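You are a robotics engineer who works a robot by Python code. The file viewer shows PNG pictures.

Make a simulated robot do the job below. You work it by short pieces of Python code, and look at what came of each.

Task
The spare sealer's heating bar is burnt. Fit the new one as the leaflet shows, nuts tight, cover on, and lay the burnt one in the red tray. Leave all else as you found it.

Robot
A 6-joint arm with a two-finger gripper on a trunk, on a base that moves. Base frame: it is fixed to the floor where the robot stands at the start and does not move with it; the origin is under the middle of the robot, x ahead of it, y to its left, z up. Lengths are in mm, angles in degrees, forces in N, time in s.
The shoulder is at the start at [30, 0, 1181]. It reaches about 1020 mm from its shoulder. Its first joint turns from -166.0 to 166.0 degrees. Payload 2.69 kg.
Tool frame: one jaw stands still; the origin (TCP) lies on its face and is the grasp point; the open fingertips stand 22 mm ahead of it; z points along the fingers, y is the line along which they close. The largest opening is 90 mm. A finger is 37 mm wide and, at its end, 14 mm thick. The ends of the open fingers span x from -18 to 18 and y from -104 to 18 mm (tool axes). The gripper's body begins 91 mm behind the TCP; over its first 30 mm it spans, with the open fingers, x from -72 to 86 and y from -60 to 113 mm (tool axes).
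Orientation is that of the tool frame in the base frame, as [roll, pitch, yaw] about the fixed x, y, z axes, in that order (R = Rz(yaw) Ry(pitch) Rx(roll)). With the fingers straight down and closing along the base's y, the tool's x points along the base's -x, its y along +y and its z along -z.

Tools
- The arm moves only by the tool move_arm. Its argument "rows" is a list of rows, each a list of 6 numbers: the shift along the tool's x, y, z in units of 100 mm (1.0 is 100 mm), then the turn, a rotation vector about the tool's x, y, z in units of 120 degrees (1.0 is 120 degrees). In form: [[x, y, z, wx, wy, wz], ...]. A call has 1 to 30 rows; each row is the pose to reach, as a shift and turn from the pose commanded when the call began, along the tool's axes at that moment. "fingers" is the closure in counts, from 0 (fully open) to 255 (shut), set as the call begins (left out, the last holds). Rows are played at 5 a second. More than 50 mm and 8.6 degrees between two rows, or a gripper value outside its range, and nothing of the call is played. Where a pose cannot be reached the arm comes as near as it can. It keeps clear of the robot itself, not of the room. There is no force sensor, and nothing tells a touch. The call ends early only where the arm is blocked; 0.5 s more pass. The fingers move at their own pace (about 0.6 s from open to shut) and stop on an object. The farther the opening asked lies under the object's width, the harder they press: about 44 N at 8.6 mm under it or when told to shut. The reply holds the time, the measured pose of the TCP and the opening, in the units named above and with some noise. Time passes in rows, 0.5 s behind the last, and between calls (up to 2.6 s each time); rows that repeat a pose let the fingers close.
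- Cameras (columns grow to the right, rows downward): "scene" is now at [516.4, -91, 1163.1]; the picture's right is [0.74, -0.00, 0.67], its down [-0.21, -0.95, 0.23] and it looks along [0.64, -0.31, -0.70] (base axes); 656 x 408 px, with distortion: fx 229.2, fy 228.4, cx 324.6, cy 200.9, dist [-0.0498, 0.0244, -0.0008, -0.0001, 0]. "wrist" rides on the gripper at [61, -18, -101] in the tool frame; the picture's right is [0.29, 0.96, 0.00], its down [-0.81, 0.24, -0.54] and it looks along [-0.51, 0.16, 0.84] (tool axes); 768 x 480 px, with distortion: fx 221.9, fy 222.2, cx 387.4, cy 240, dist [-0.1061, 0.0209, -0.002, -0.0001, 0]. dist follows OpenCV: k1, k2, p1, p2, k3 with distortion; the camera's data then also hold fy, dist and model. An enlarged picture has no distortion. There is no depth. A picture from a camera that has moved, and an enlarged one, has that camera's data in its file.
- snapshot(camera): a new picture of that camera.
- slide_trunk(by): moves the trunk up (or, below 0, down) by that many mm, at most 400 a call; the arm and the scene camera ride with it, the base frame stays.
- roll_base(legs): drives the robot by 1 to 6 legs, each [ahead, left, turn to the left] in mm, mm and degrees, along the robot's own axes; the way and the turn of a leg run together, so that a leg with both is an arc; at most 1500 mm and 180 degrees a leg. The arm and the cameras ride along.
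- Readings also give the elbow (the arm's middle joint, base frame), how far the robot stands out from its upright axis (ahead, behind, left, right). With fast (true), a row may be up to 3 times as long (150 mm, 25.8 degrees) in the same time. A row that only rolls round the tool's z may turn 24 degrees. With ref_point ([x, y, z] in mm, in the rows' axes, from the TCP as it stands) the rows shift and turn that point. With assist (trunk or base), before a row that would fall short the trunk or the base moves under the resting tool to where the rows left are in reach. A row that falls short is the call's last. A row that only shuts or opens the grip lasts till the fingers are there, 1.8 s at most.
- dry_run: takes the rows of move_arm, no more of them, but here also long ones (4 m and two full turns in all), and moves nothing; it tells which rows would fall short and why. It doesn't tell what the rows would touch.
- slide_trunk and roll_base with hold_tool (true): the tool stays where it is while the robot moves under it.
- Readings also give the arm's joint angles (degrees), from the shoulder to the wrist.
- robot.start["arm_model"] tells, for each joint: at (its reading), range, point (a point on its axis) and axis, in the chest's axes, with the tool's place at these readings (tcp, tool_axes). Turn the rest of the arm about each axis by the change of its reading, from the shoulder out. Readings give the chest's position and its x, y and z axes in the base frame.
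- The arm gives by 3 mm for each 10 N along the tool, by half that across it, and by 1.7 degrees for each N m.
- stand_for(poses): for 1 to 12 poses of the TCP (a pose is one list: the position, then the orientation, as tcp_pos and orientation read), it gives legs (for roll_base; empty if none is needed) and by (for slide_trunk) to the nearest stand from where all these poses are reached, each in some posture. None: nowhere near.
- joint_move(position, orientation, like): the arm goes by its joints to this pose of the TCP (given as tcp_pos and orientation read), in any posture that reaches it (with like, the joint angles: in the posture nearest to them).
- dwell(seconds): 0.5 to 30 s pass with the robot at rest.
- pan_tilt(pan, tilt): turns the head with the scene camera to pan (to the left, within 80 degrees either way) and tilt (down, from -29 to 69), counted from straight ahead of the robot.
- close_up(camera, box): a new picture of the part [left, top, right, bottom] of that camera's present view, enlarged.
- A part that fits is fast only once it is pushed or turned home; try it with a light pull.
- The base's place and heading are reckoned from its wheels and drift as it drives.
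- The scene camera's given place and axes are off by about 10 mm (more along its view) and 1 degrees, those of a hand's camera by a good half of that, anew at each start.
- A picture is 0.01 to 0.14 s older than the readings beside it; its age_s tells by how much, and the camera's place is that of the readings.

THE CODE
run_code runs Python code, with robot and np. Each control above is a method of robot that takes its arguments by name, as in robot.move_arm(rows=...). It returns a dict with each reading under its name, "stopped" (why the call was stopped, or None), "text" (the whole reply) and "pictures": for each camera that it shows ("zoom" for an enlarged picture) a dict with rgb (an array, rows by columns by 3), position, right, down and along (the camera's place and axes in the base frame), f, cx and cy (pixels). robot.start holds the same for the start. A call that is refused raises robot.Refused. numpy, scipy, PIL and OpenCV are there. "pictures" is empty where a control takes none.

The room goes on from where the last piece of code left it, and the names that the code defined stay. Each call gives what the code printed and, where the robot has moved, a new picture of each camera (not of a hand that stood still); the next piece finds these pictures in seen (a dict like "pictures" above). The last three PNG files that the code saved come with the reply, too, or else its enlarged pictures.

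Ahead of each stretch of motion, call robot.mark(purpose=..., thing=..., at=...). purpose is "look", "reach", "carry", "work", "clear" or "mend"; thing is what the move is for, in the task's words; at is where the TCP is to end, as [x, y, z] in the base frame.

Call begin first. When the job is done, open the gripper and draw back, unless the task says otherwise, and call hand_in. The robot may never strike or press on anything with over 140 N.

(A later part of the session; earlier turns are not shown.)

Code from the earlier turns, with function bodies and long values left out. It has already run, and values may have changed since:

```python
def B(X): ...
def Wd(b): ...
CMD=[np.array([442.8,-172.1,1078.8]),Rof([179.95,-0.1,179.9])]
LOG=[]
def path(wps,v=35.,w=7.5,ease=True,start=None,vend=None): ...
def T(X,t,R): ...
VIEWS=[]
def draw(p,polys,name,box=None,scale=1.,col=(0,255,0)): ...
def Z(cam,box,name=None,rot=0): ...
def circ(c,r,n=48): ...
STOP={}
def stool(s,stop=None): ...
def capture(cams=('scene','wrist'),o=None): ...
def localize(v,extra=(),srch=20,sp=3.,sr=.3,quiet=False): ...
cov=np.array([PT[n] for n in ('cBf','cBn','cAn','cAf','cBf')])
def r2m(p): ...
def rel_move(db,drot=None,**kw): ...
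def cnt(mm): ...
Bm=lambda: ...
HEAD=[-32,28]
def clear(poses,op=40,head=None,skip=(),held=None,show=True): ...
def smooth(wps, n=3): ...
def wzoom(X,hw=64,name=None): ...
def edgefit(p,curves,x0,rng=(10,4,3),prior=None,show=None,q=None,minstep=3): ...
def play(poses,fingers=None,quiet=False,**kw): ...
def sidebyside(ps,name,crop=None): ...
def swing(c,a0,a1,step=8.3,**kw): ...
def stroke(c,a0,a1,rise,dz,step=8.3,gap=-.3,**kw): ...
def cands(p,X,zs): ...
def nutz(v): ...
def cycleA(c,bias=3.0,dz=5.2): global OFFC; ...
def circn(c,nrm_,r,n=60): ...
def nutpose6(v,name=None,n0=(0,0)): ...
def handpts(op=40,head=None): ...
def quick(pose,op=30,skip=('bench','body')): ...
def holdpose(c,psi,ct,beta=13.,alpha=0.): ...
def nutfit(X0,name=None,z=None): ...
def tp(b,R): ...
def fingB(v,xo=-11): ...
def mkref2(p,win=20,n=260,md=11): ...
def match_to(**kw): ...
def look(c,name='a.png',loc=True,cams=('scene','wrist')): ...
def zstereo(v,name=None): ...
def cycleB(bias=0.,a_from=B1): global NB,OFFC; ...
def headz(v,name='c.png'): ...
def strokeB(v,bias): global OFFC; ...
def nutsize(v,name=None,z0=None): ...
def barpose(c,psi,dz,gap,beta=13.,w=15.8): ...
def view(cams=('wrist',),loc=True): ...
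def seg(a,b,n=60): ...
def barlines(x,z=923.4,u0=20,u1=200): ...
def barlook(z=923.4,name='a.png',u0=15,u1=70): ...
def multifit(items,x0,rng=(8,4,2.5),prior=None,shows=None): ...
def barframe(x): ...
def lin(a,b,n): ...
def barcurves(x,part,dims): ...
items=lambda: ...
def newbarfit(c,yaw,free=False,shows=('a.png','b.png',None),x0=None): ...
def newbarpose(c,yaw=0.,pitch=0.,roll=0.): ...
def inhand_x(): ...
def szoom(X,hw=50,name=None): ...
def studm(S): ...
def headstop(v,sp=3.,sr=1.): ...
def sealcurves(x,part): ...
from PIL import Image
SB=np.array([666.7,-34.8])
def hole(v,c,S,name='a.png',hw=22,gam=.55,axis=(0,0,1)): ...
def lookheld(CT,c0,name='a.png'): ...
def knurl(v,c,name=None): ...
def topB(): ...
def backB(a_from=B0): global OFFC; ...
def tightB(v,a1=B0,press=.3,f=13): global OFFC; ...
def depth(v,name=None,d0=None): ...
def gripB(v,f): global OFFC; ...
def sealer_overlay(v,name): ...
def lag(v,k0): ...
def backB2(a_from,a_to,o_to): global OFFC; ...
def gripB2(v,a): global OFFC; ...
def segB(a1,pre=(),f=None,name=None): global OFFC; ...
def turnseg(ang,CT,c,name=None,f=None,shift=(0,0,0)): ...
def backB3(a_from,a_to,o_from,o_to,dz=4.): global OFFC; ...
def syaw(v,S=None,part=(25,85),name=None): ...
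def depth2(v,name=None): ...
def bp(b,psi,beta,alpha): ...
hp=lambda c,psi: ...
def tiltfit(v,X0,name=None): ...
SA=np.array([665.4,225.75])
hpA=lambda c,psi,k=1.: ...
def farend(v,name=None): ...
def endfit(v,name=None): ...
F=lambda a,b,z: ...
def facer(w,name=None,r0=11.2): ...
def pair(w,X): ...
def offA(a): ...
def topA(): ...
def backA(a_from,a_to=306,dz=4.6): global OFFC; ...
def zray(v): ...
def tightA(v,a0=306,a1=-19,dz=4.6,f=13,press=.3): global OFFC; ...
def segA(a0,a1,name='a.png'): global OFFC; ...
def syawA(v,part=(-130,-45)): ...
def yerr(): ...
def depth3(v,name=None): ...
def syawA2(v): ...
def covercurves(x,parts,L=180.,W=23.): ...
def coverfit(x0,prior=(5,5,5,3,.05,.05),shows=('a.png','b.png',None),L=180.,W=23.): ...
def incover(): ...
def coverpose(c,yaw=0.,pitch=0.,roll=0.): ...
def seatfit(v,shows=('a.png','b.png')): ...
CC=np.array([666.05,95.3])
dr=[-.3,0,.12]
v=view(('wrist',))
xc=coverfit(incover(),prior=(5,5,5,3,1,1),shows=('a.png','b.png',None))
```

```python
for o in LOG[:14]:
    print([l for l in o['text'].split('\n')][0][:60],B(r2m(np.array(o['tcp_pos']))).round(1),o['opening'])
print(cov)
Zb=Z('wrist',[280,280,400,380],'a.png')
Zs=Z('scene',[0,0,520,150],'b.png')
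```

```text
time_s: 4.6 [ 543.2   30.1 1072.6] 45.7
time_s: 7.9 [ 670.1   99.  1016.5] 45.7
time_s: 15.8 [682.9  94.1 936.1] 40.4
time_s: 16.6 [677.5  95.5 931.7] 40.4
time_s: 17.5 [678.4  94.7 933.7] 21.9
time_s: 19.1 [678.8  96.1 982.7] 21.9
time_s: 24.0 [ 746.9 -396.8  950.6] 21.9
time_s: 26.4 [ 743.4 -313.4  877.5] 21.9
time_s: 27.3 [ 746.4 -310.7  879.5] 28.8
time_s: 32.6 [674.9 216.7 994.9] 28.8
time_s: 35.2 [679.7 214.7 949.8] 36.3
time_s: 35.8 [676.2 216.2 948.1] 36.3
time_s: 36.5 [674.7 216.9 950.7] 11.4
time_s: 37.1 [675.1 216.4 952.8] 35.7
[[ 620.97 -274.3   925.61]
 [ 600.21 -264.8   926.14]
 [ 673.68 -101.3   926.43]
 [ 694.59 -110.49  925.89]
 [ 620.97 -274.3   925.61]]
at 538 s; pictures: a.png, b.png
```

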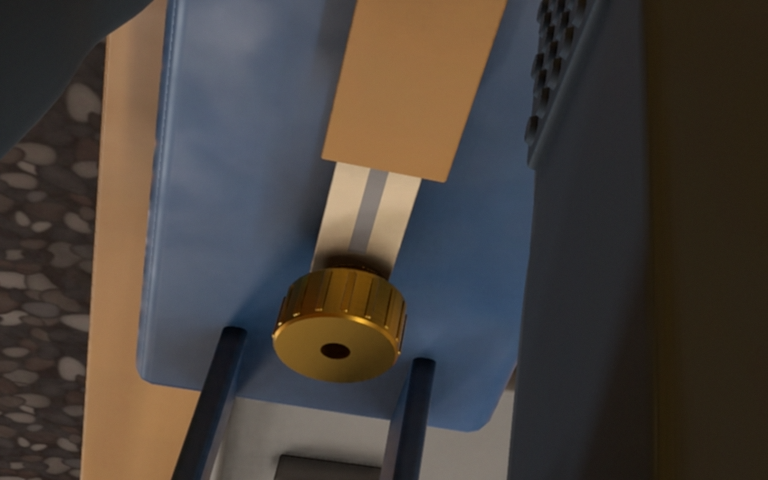

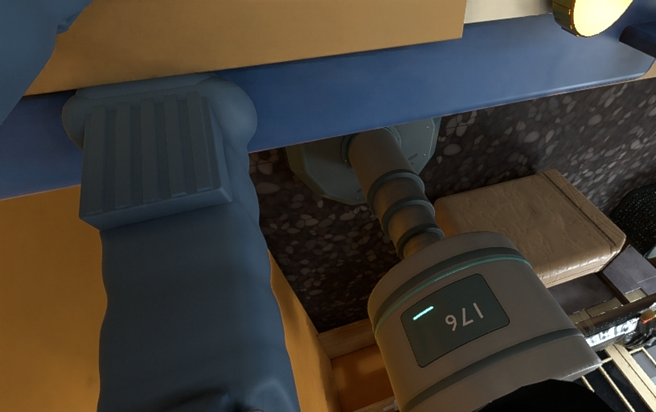

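```python
r=play([rel_move([0,0,z]) for z in (3,6,8.3)])
v=view(('wrist',));xc=coverfit(incover(),prior=(5,5,5,3,1,1),shows=('a.png',None,None))
```

```text
t 539.2 map [676.87  94.98 934.12] err [ 0.86 -0.55  0.11] rot err [ 0.35 -0.23 -0.09] open 22.0 q [0.5, 40.8, 0.0, 105.1, 0.0, 33.2, 113.2] out [669.0, 270.0, 270.0, 270.0]
loc 179 121 med 0.1 dpos [-0.57  0.6  -1.42] drot [0.02 0.07 0.  ] vs base [ 0.57 -0.09 -0.94] [0.04 0.05 0.01] sd [0.07 0.09 0.17 0.03 0.06 0.03]
true [677.44  94.88 933.18] true-cmd [ 1.42 -0.65 -0.83] rot [ 0.34 -0.19 -0.1 ]
cover [666.22  95.67 925.89   0.19   0.03   0.14] 0.25 [0.01 0.01 0.02 0.01 0.02 0.18] centre in tool [  0.8  -11.3    7.17] far edge [0.79 0.2  7.33]
at 539 s; pictures: scene, wrist, a.png
```

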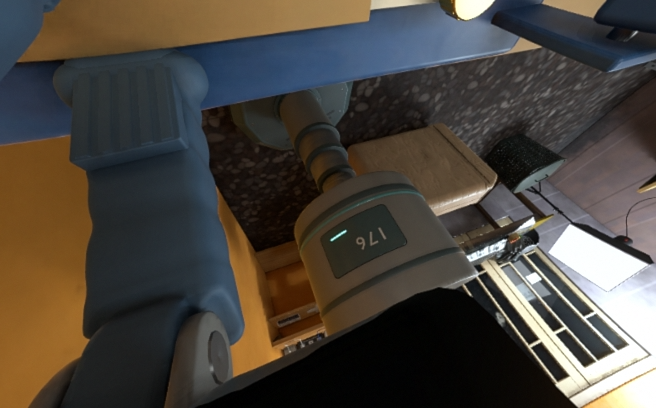

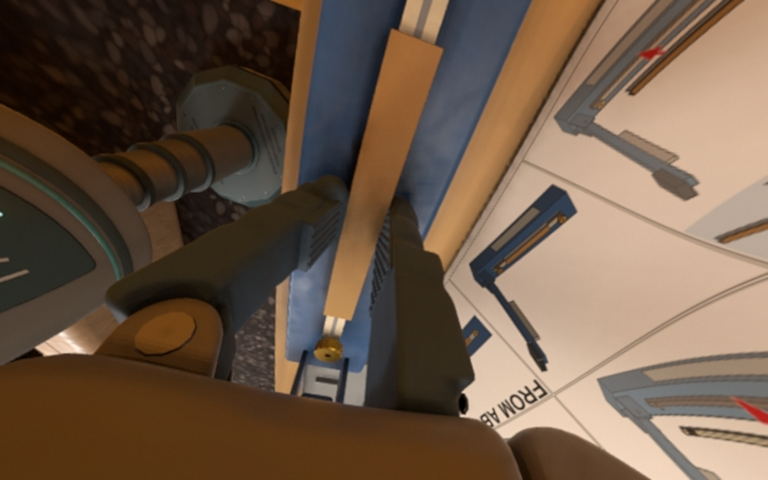

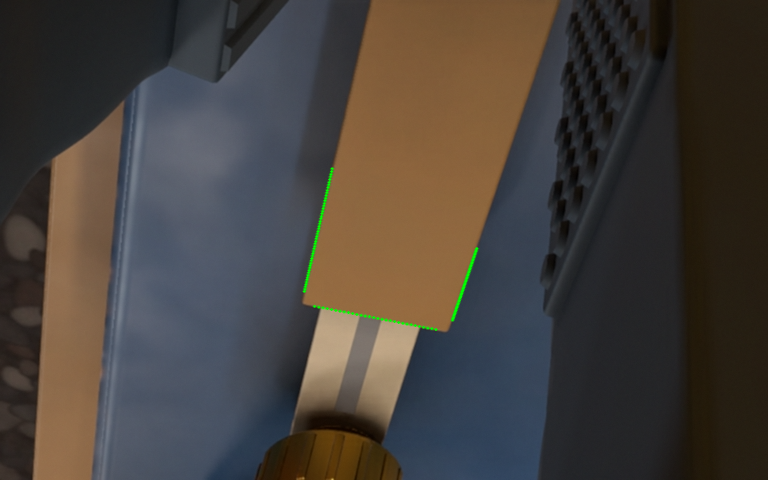

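```python
for w in VIEWS[:14]:
    t,R=stool(w['name']);print(w['name'],[k for k in w if k in 'swz'],B(t).round(1),(Bm()@R)[:,2].round(2),w['o']['opening'] if 'o' in w else None)
```

```text
3 ['w', 's'] [ 543.5   29.4 1073.3] [-0.  0. -1.] None
4 ['s', 'w'] [ 671.3   98.5 1016.8] [ 0. -0. -1.] None
5 ['s', 'w'] [ 670.3   98.2 1016.7] [ 0. -0. -1.] None
6 ['s', 'w'] [ 673.9   91.3 1016.9] [ 0. -0. -1.] 45.7
7 ['s', 'w'] [683.2  93.  936.3] [ 0. -0. -1.] 40.4
8 ['w'] [678.9  95.1 931.1] [ 0.  0. -1.] 40.4
9 ['w'] [679.4  94.9 932.6] [ 0.01 -0.   -1.  ] 21.9
10 ['s', 'w'] [ 746.3 -396.5  951.8] [-0.  0. -1.] 21.9
11 ['s', 'w'] [ 742.9 -313.1  878.7] [ 0.  0. -1.] 21.9
12 ['s', 'w'] [ 746.  -310.4  880.7] [ 0.  0. -1.] 28.8
13 ['s', 'w'] [675.8 217.2 996. ] [-0. -0. -1.] 28.8
14 ['w'] [680.2 214.9 949.4] [-0. -0. -1.] 36.3
15 ['w', 'z'] [674.9 216.4 948. ] [-0. -0. -1.] 36.3
16 ['w', 'z'] [676.4 216.4 950.6] [-0. -0. -1.] 11.4
at 539 s; pictures: none, as the robot has not moved
```

```python
def cmos(w,x0,name=None,loc=True):
    s=w['name'];old=STOP[s].copy()
    if loc: localize(dict(name=s,w=w['w']),quiet=True,sr=.3)
    cv=lambda x:covercurves(x,[('side',-1,-87,-60),('side',1,-87,-70),('end',-1),('side',-1,25,87),('side',1,25,87),('end',1)])
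    x,e,sd=multifit([(w['w'],cv)],np.array(x0,float),rng=(12,7,4,2.5),prior=[5,5,5,3,1,.3],shows=None)
    t,R=stool(s);print(s,'tcp',B(t).round(2),'cover',x.round(2),e,'in tool',T(barframe(x)([[0,0,0]])[0],t,R).round(2))
    if name: draw(w['w'],cv(x),name,scale=.45)
    STOP[s]=old;return x
for w in VIEWS[:8]:
    if str(w['name']) in ('6','7','8','9'): cmos(w,[667.2,95,925.3,0,0,0],'a.png' if str(w['name'])=='8' else None)
for w in VIEWS[-3:]: cmos(w,[666.2,95.7,925.5,.2,0,0])
```

```text
6 tcp [ 673.92   91.38 1016.86] cover [666.93  95.58 926.57   0.05   0.45  -0.01] 0.25 in tool [ 4.62 -7.37 90.24]
7 tcp [683.23  93.   936.25] cover [667.07  95.72 926.03   0.03   0.14   0.05] 0.24 in tool [  2.79 -16.18  10.19]
8 tcp [678.9   95.12 931.08] cover [667.04  95.79 925.97   0.03   0.06   0.04] 0.23 in tool [  0.67 -11.87   5.1 ]
9 tcp [678.43  94.68 932.17] cover [667.05  95.77 926.01   0.02   0.09   0.04] 0.24 in tool [  1.09 -11.41   6.09]
177 tcp [677.3   95.15 933.05] cover [666.04  95.88 925.77   0.2   -0.02  -0.01] 0.23 in tool [  0.76 -11.36   7.13]
178 tcp [677.46  94.92 932.78] cover [666.18  95.65 925.56   0.23   0.18   0.05] 0.24 in tool [  0.75 -11.35   7.09]
179 tcp [677.43  94.88 933.21] cover [666.17  95.61 926.     0.22   0.16   0.04] 0.24 in tool [  0.74 -11.35   7.09]
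at 539 s; pictures: a.png
```

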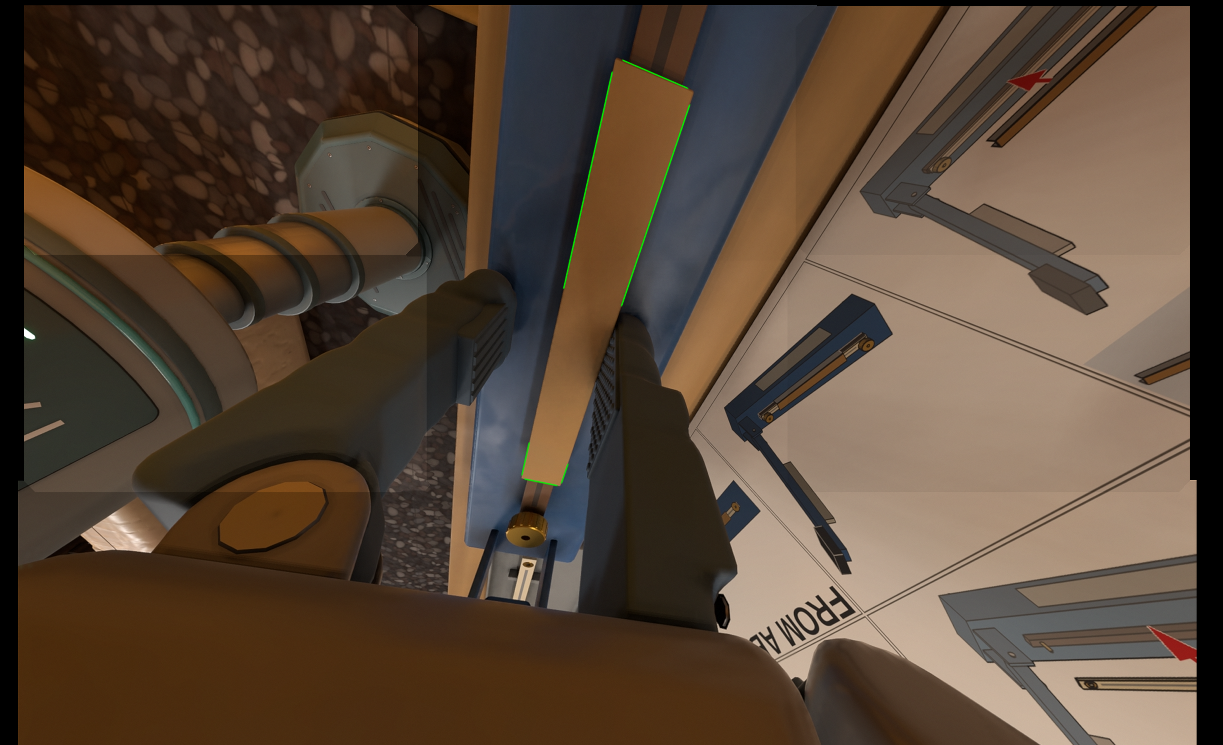

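```python
end=bp([585,110,1075],0,0,0)
robot.mark(purpose='clear',thing='cover',at=list(end[0]))
r=play([rel_move([0,0,-1.8]),rel_move([0,0,-1.8]),rel_move([1,0,-1.5])],fingers=cnt(27),quiet=True)
wps=[rel_move([2,0,12]),rel_move([2,0,55]),end]
pp=path(smooth(wps,2),v=30,w=8);_=clear(pp,45,head=HEAD)
r=play(pp,fingers=cnt(45))
v=view(('scene','wrist'))
pz=wzoom(Wd([666,60,925]),150,'a.png')
```

```text
{'body': (29, 'finger', 0)} q [ -6.  20.   0. 104.  -0.  36. 113.   0.] [  0.  40.   0. 115.   0.  45. 120.   0.]
t 542.9 map [ 584.61  111.04 1074.66] err [ 0.11 -0.46 -0.34] rot err [ 0.08 -0.28  0.24] open 44.6 q [-5.7, 19.0, 0.0, 116.0, 0.0, 44.5, 119.4] out [590.0, 270.0, 270.0, 270.0]
loc 180 291 med 0.07 dpos [-2.27 -1.11  0.28] drot [0.   0.11 0.06] vs base [-1.2  -1.87  0.72] [0.02 0.09 0.07] sd [0.16 0.16 0.24 0.03 0.04 0.03]
true [ 583.41  109.17 1075.38] true-cmd [-1.09 -2.33  0.38] rot [ 0.21 -0.33  0.15]
at 543 s; pictures: scene, wrist, a.png
```

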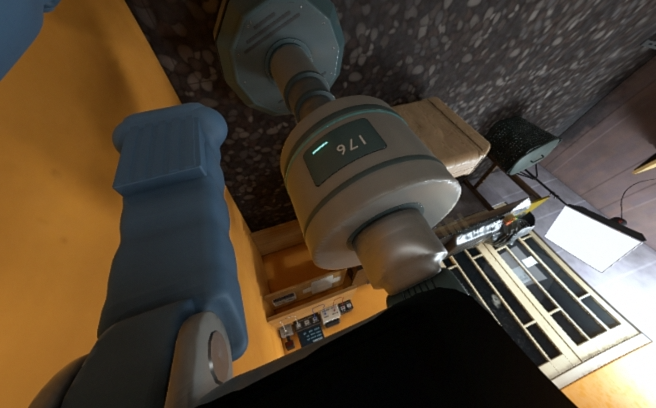

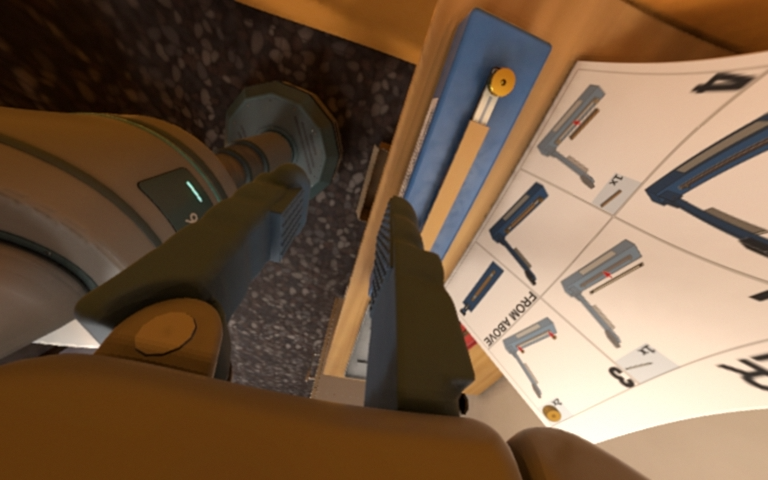

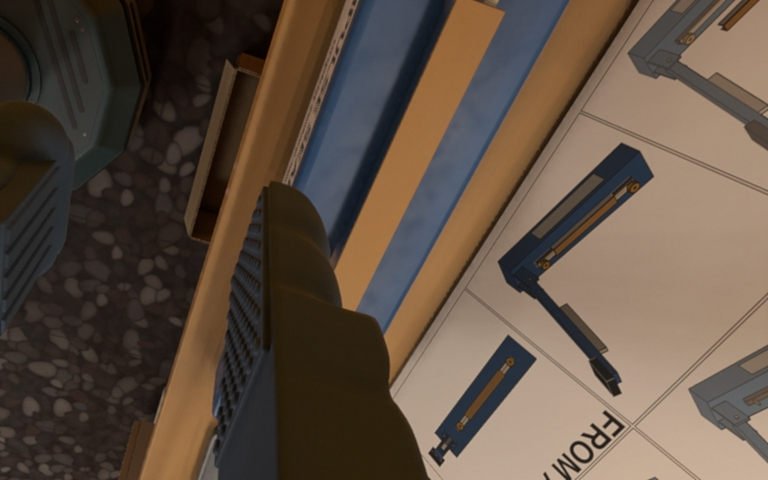

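```python
robot.mark(purpose='look',thing='sealer and red tray',at=list(CMD[0]))
r=robot.pan_tilt(pan=12,tilt=-8);HEAD[:]=r['head pan, tilt'];LAST=r
xf=multifit([(v['w'],lambda x:covercurves(x,[('side',-1,40,87),('side',1,20,87),('end',1)]))],np.array([666.2,95.6,926,.2,0,0]),rng=(10,6,3),prior=[5,5,.3,3,.1,.1])
print(xf[0].round(2),xf[1])
pa=wzoom(Wd([665.5,215,930]),50,'a.png')
Image.fromarray(robot.snapshot(camera='scene')['pictures']['scene']['rgb']).resize((1312,816),Image.BICUBIC).save('b.png')
```

```text
[665.33  95.37 927.59   0.23   0.01  -0.01] 0.24
at 545 s; pictures: scene, wrist, a.png, b.png
```

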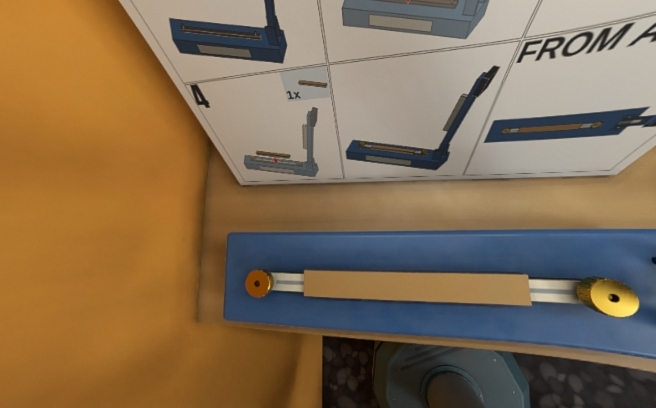

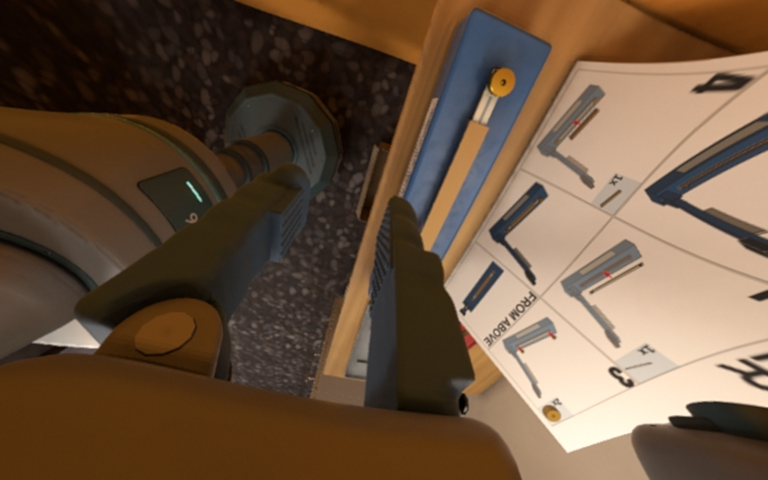

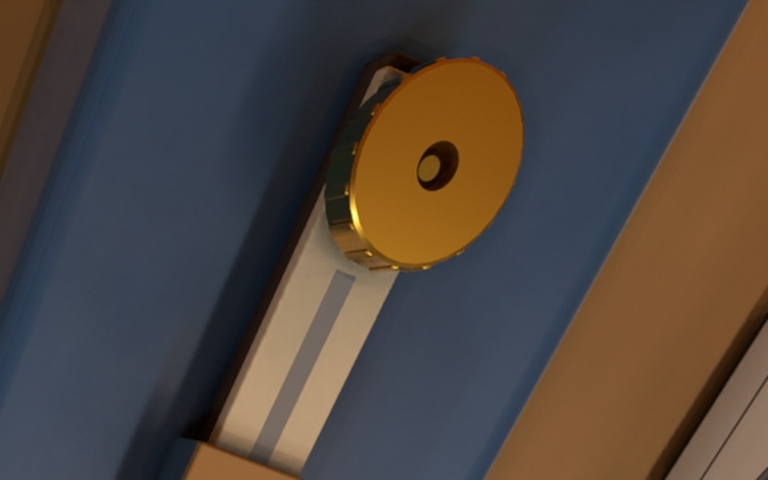

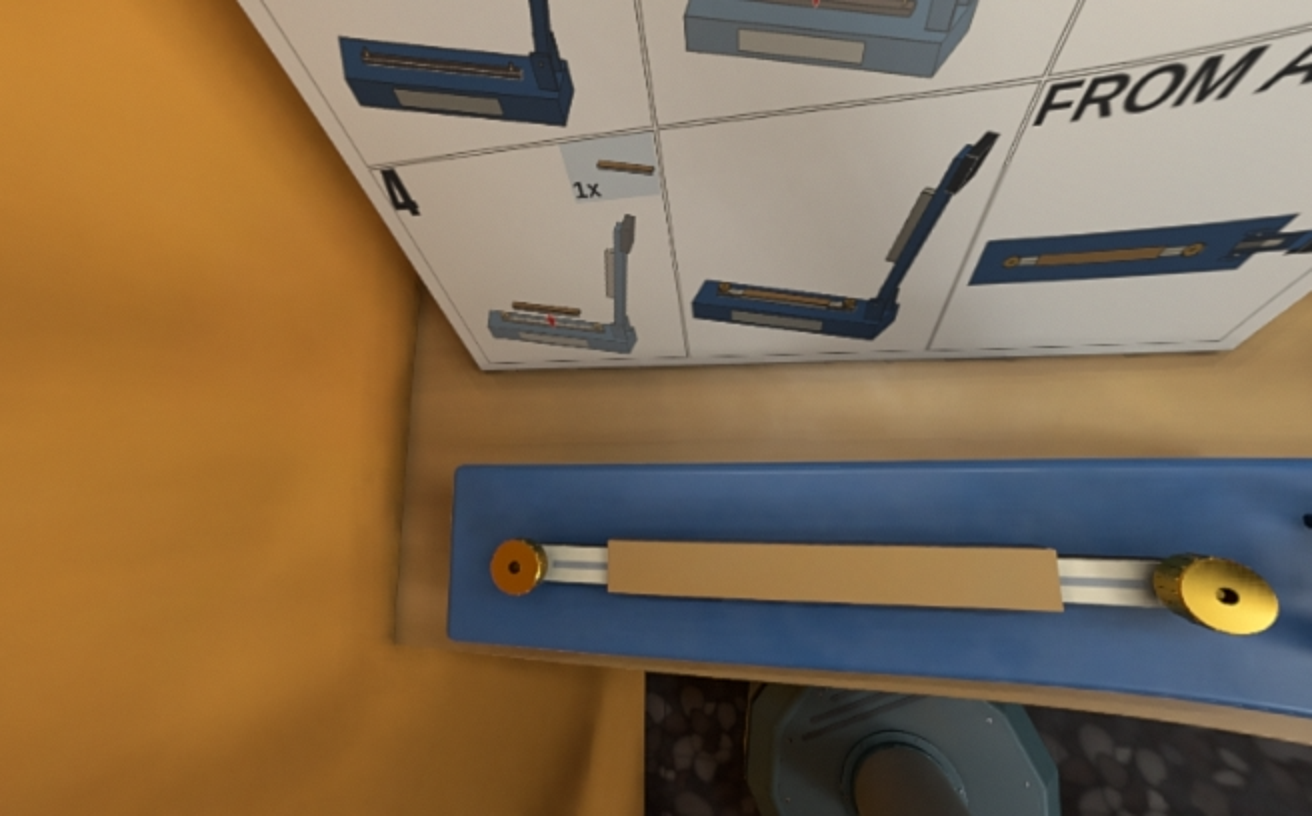

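```python
v=capture(('scene','wrist'));localize(v,quiet=True);h,m=headstop(v)
cv=lambda x:covercurves(x,[('side',-1,-87,87),('side',1,-87,87),('end',-1),('end',1)])
x,e,sd=multifit([(m,cv)],np.array([666.2,95.6,926,.2,0,0]),rng=(12,7,4,2.5),prior=[5,5,5,3,1,.3]);print('cover',x.round(2),e)
for S,z in ((SA,936.7),(SB,936.4)):
    xn,e,n=edgefit(m,lambda x:[circ(x[:3],2.83,40),circ(x[:3],11.55,90)],Wd([*S,z]),rng=(6,4,2.5),prior=[5,5,.5]);print('nut',B(xn).round(2),round(e,2))
draw(m,cv(x),'a.png',scale=.5)
```

```text
head 138 0.1 [-2.01 -0.08 -2.32] [-0.07 -0.11 -0.08]
cover [666.51  95.29 926.76   0.08   0.63   0.25] 0.24
nut [665.65 226.12 936.79] 0.45
nut [666.92 -34.49 937.59] 0.26
at 545 s; pictures: a.png
```

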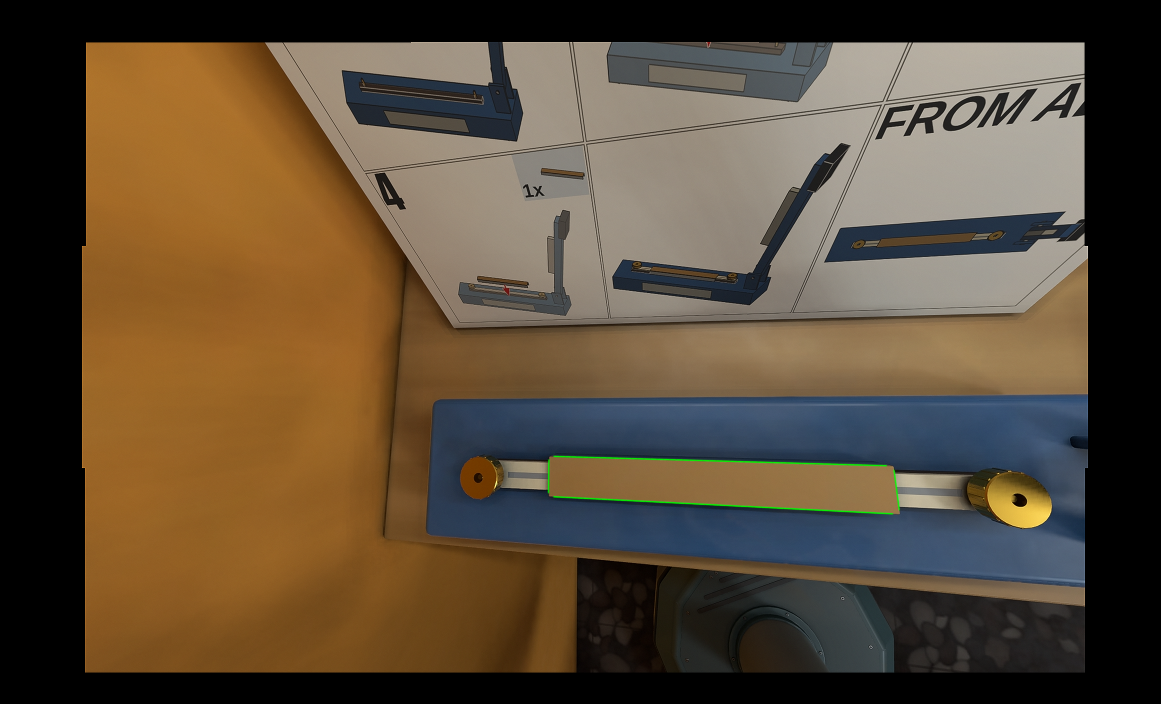

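Request:
hand_in()

```text
Handed in.
```

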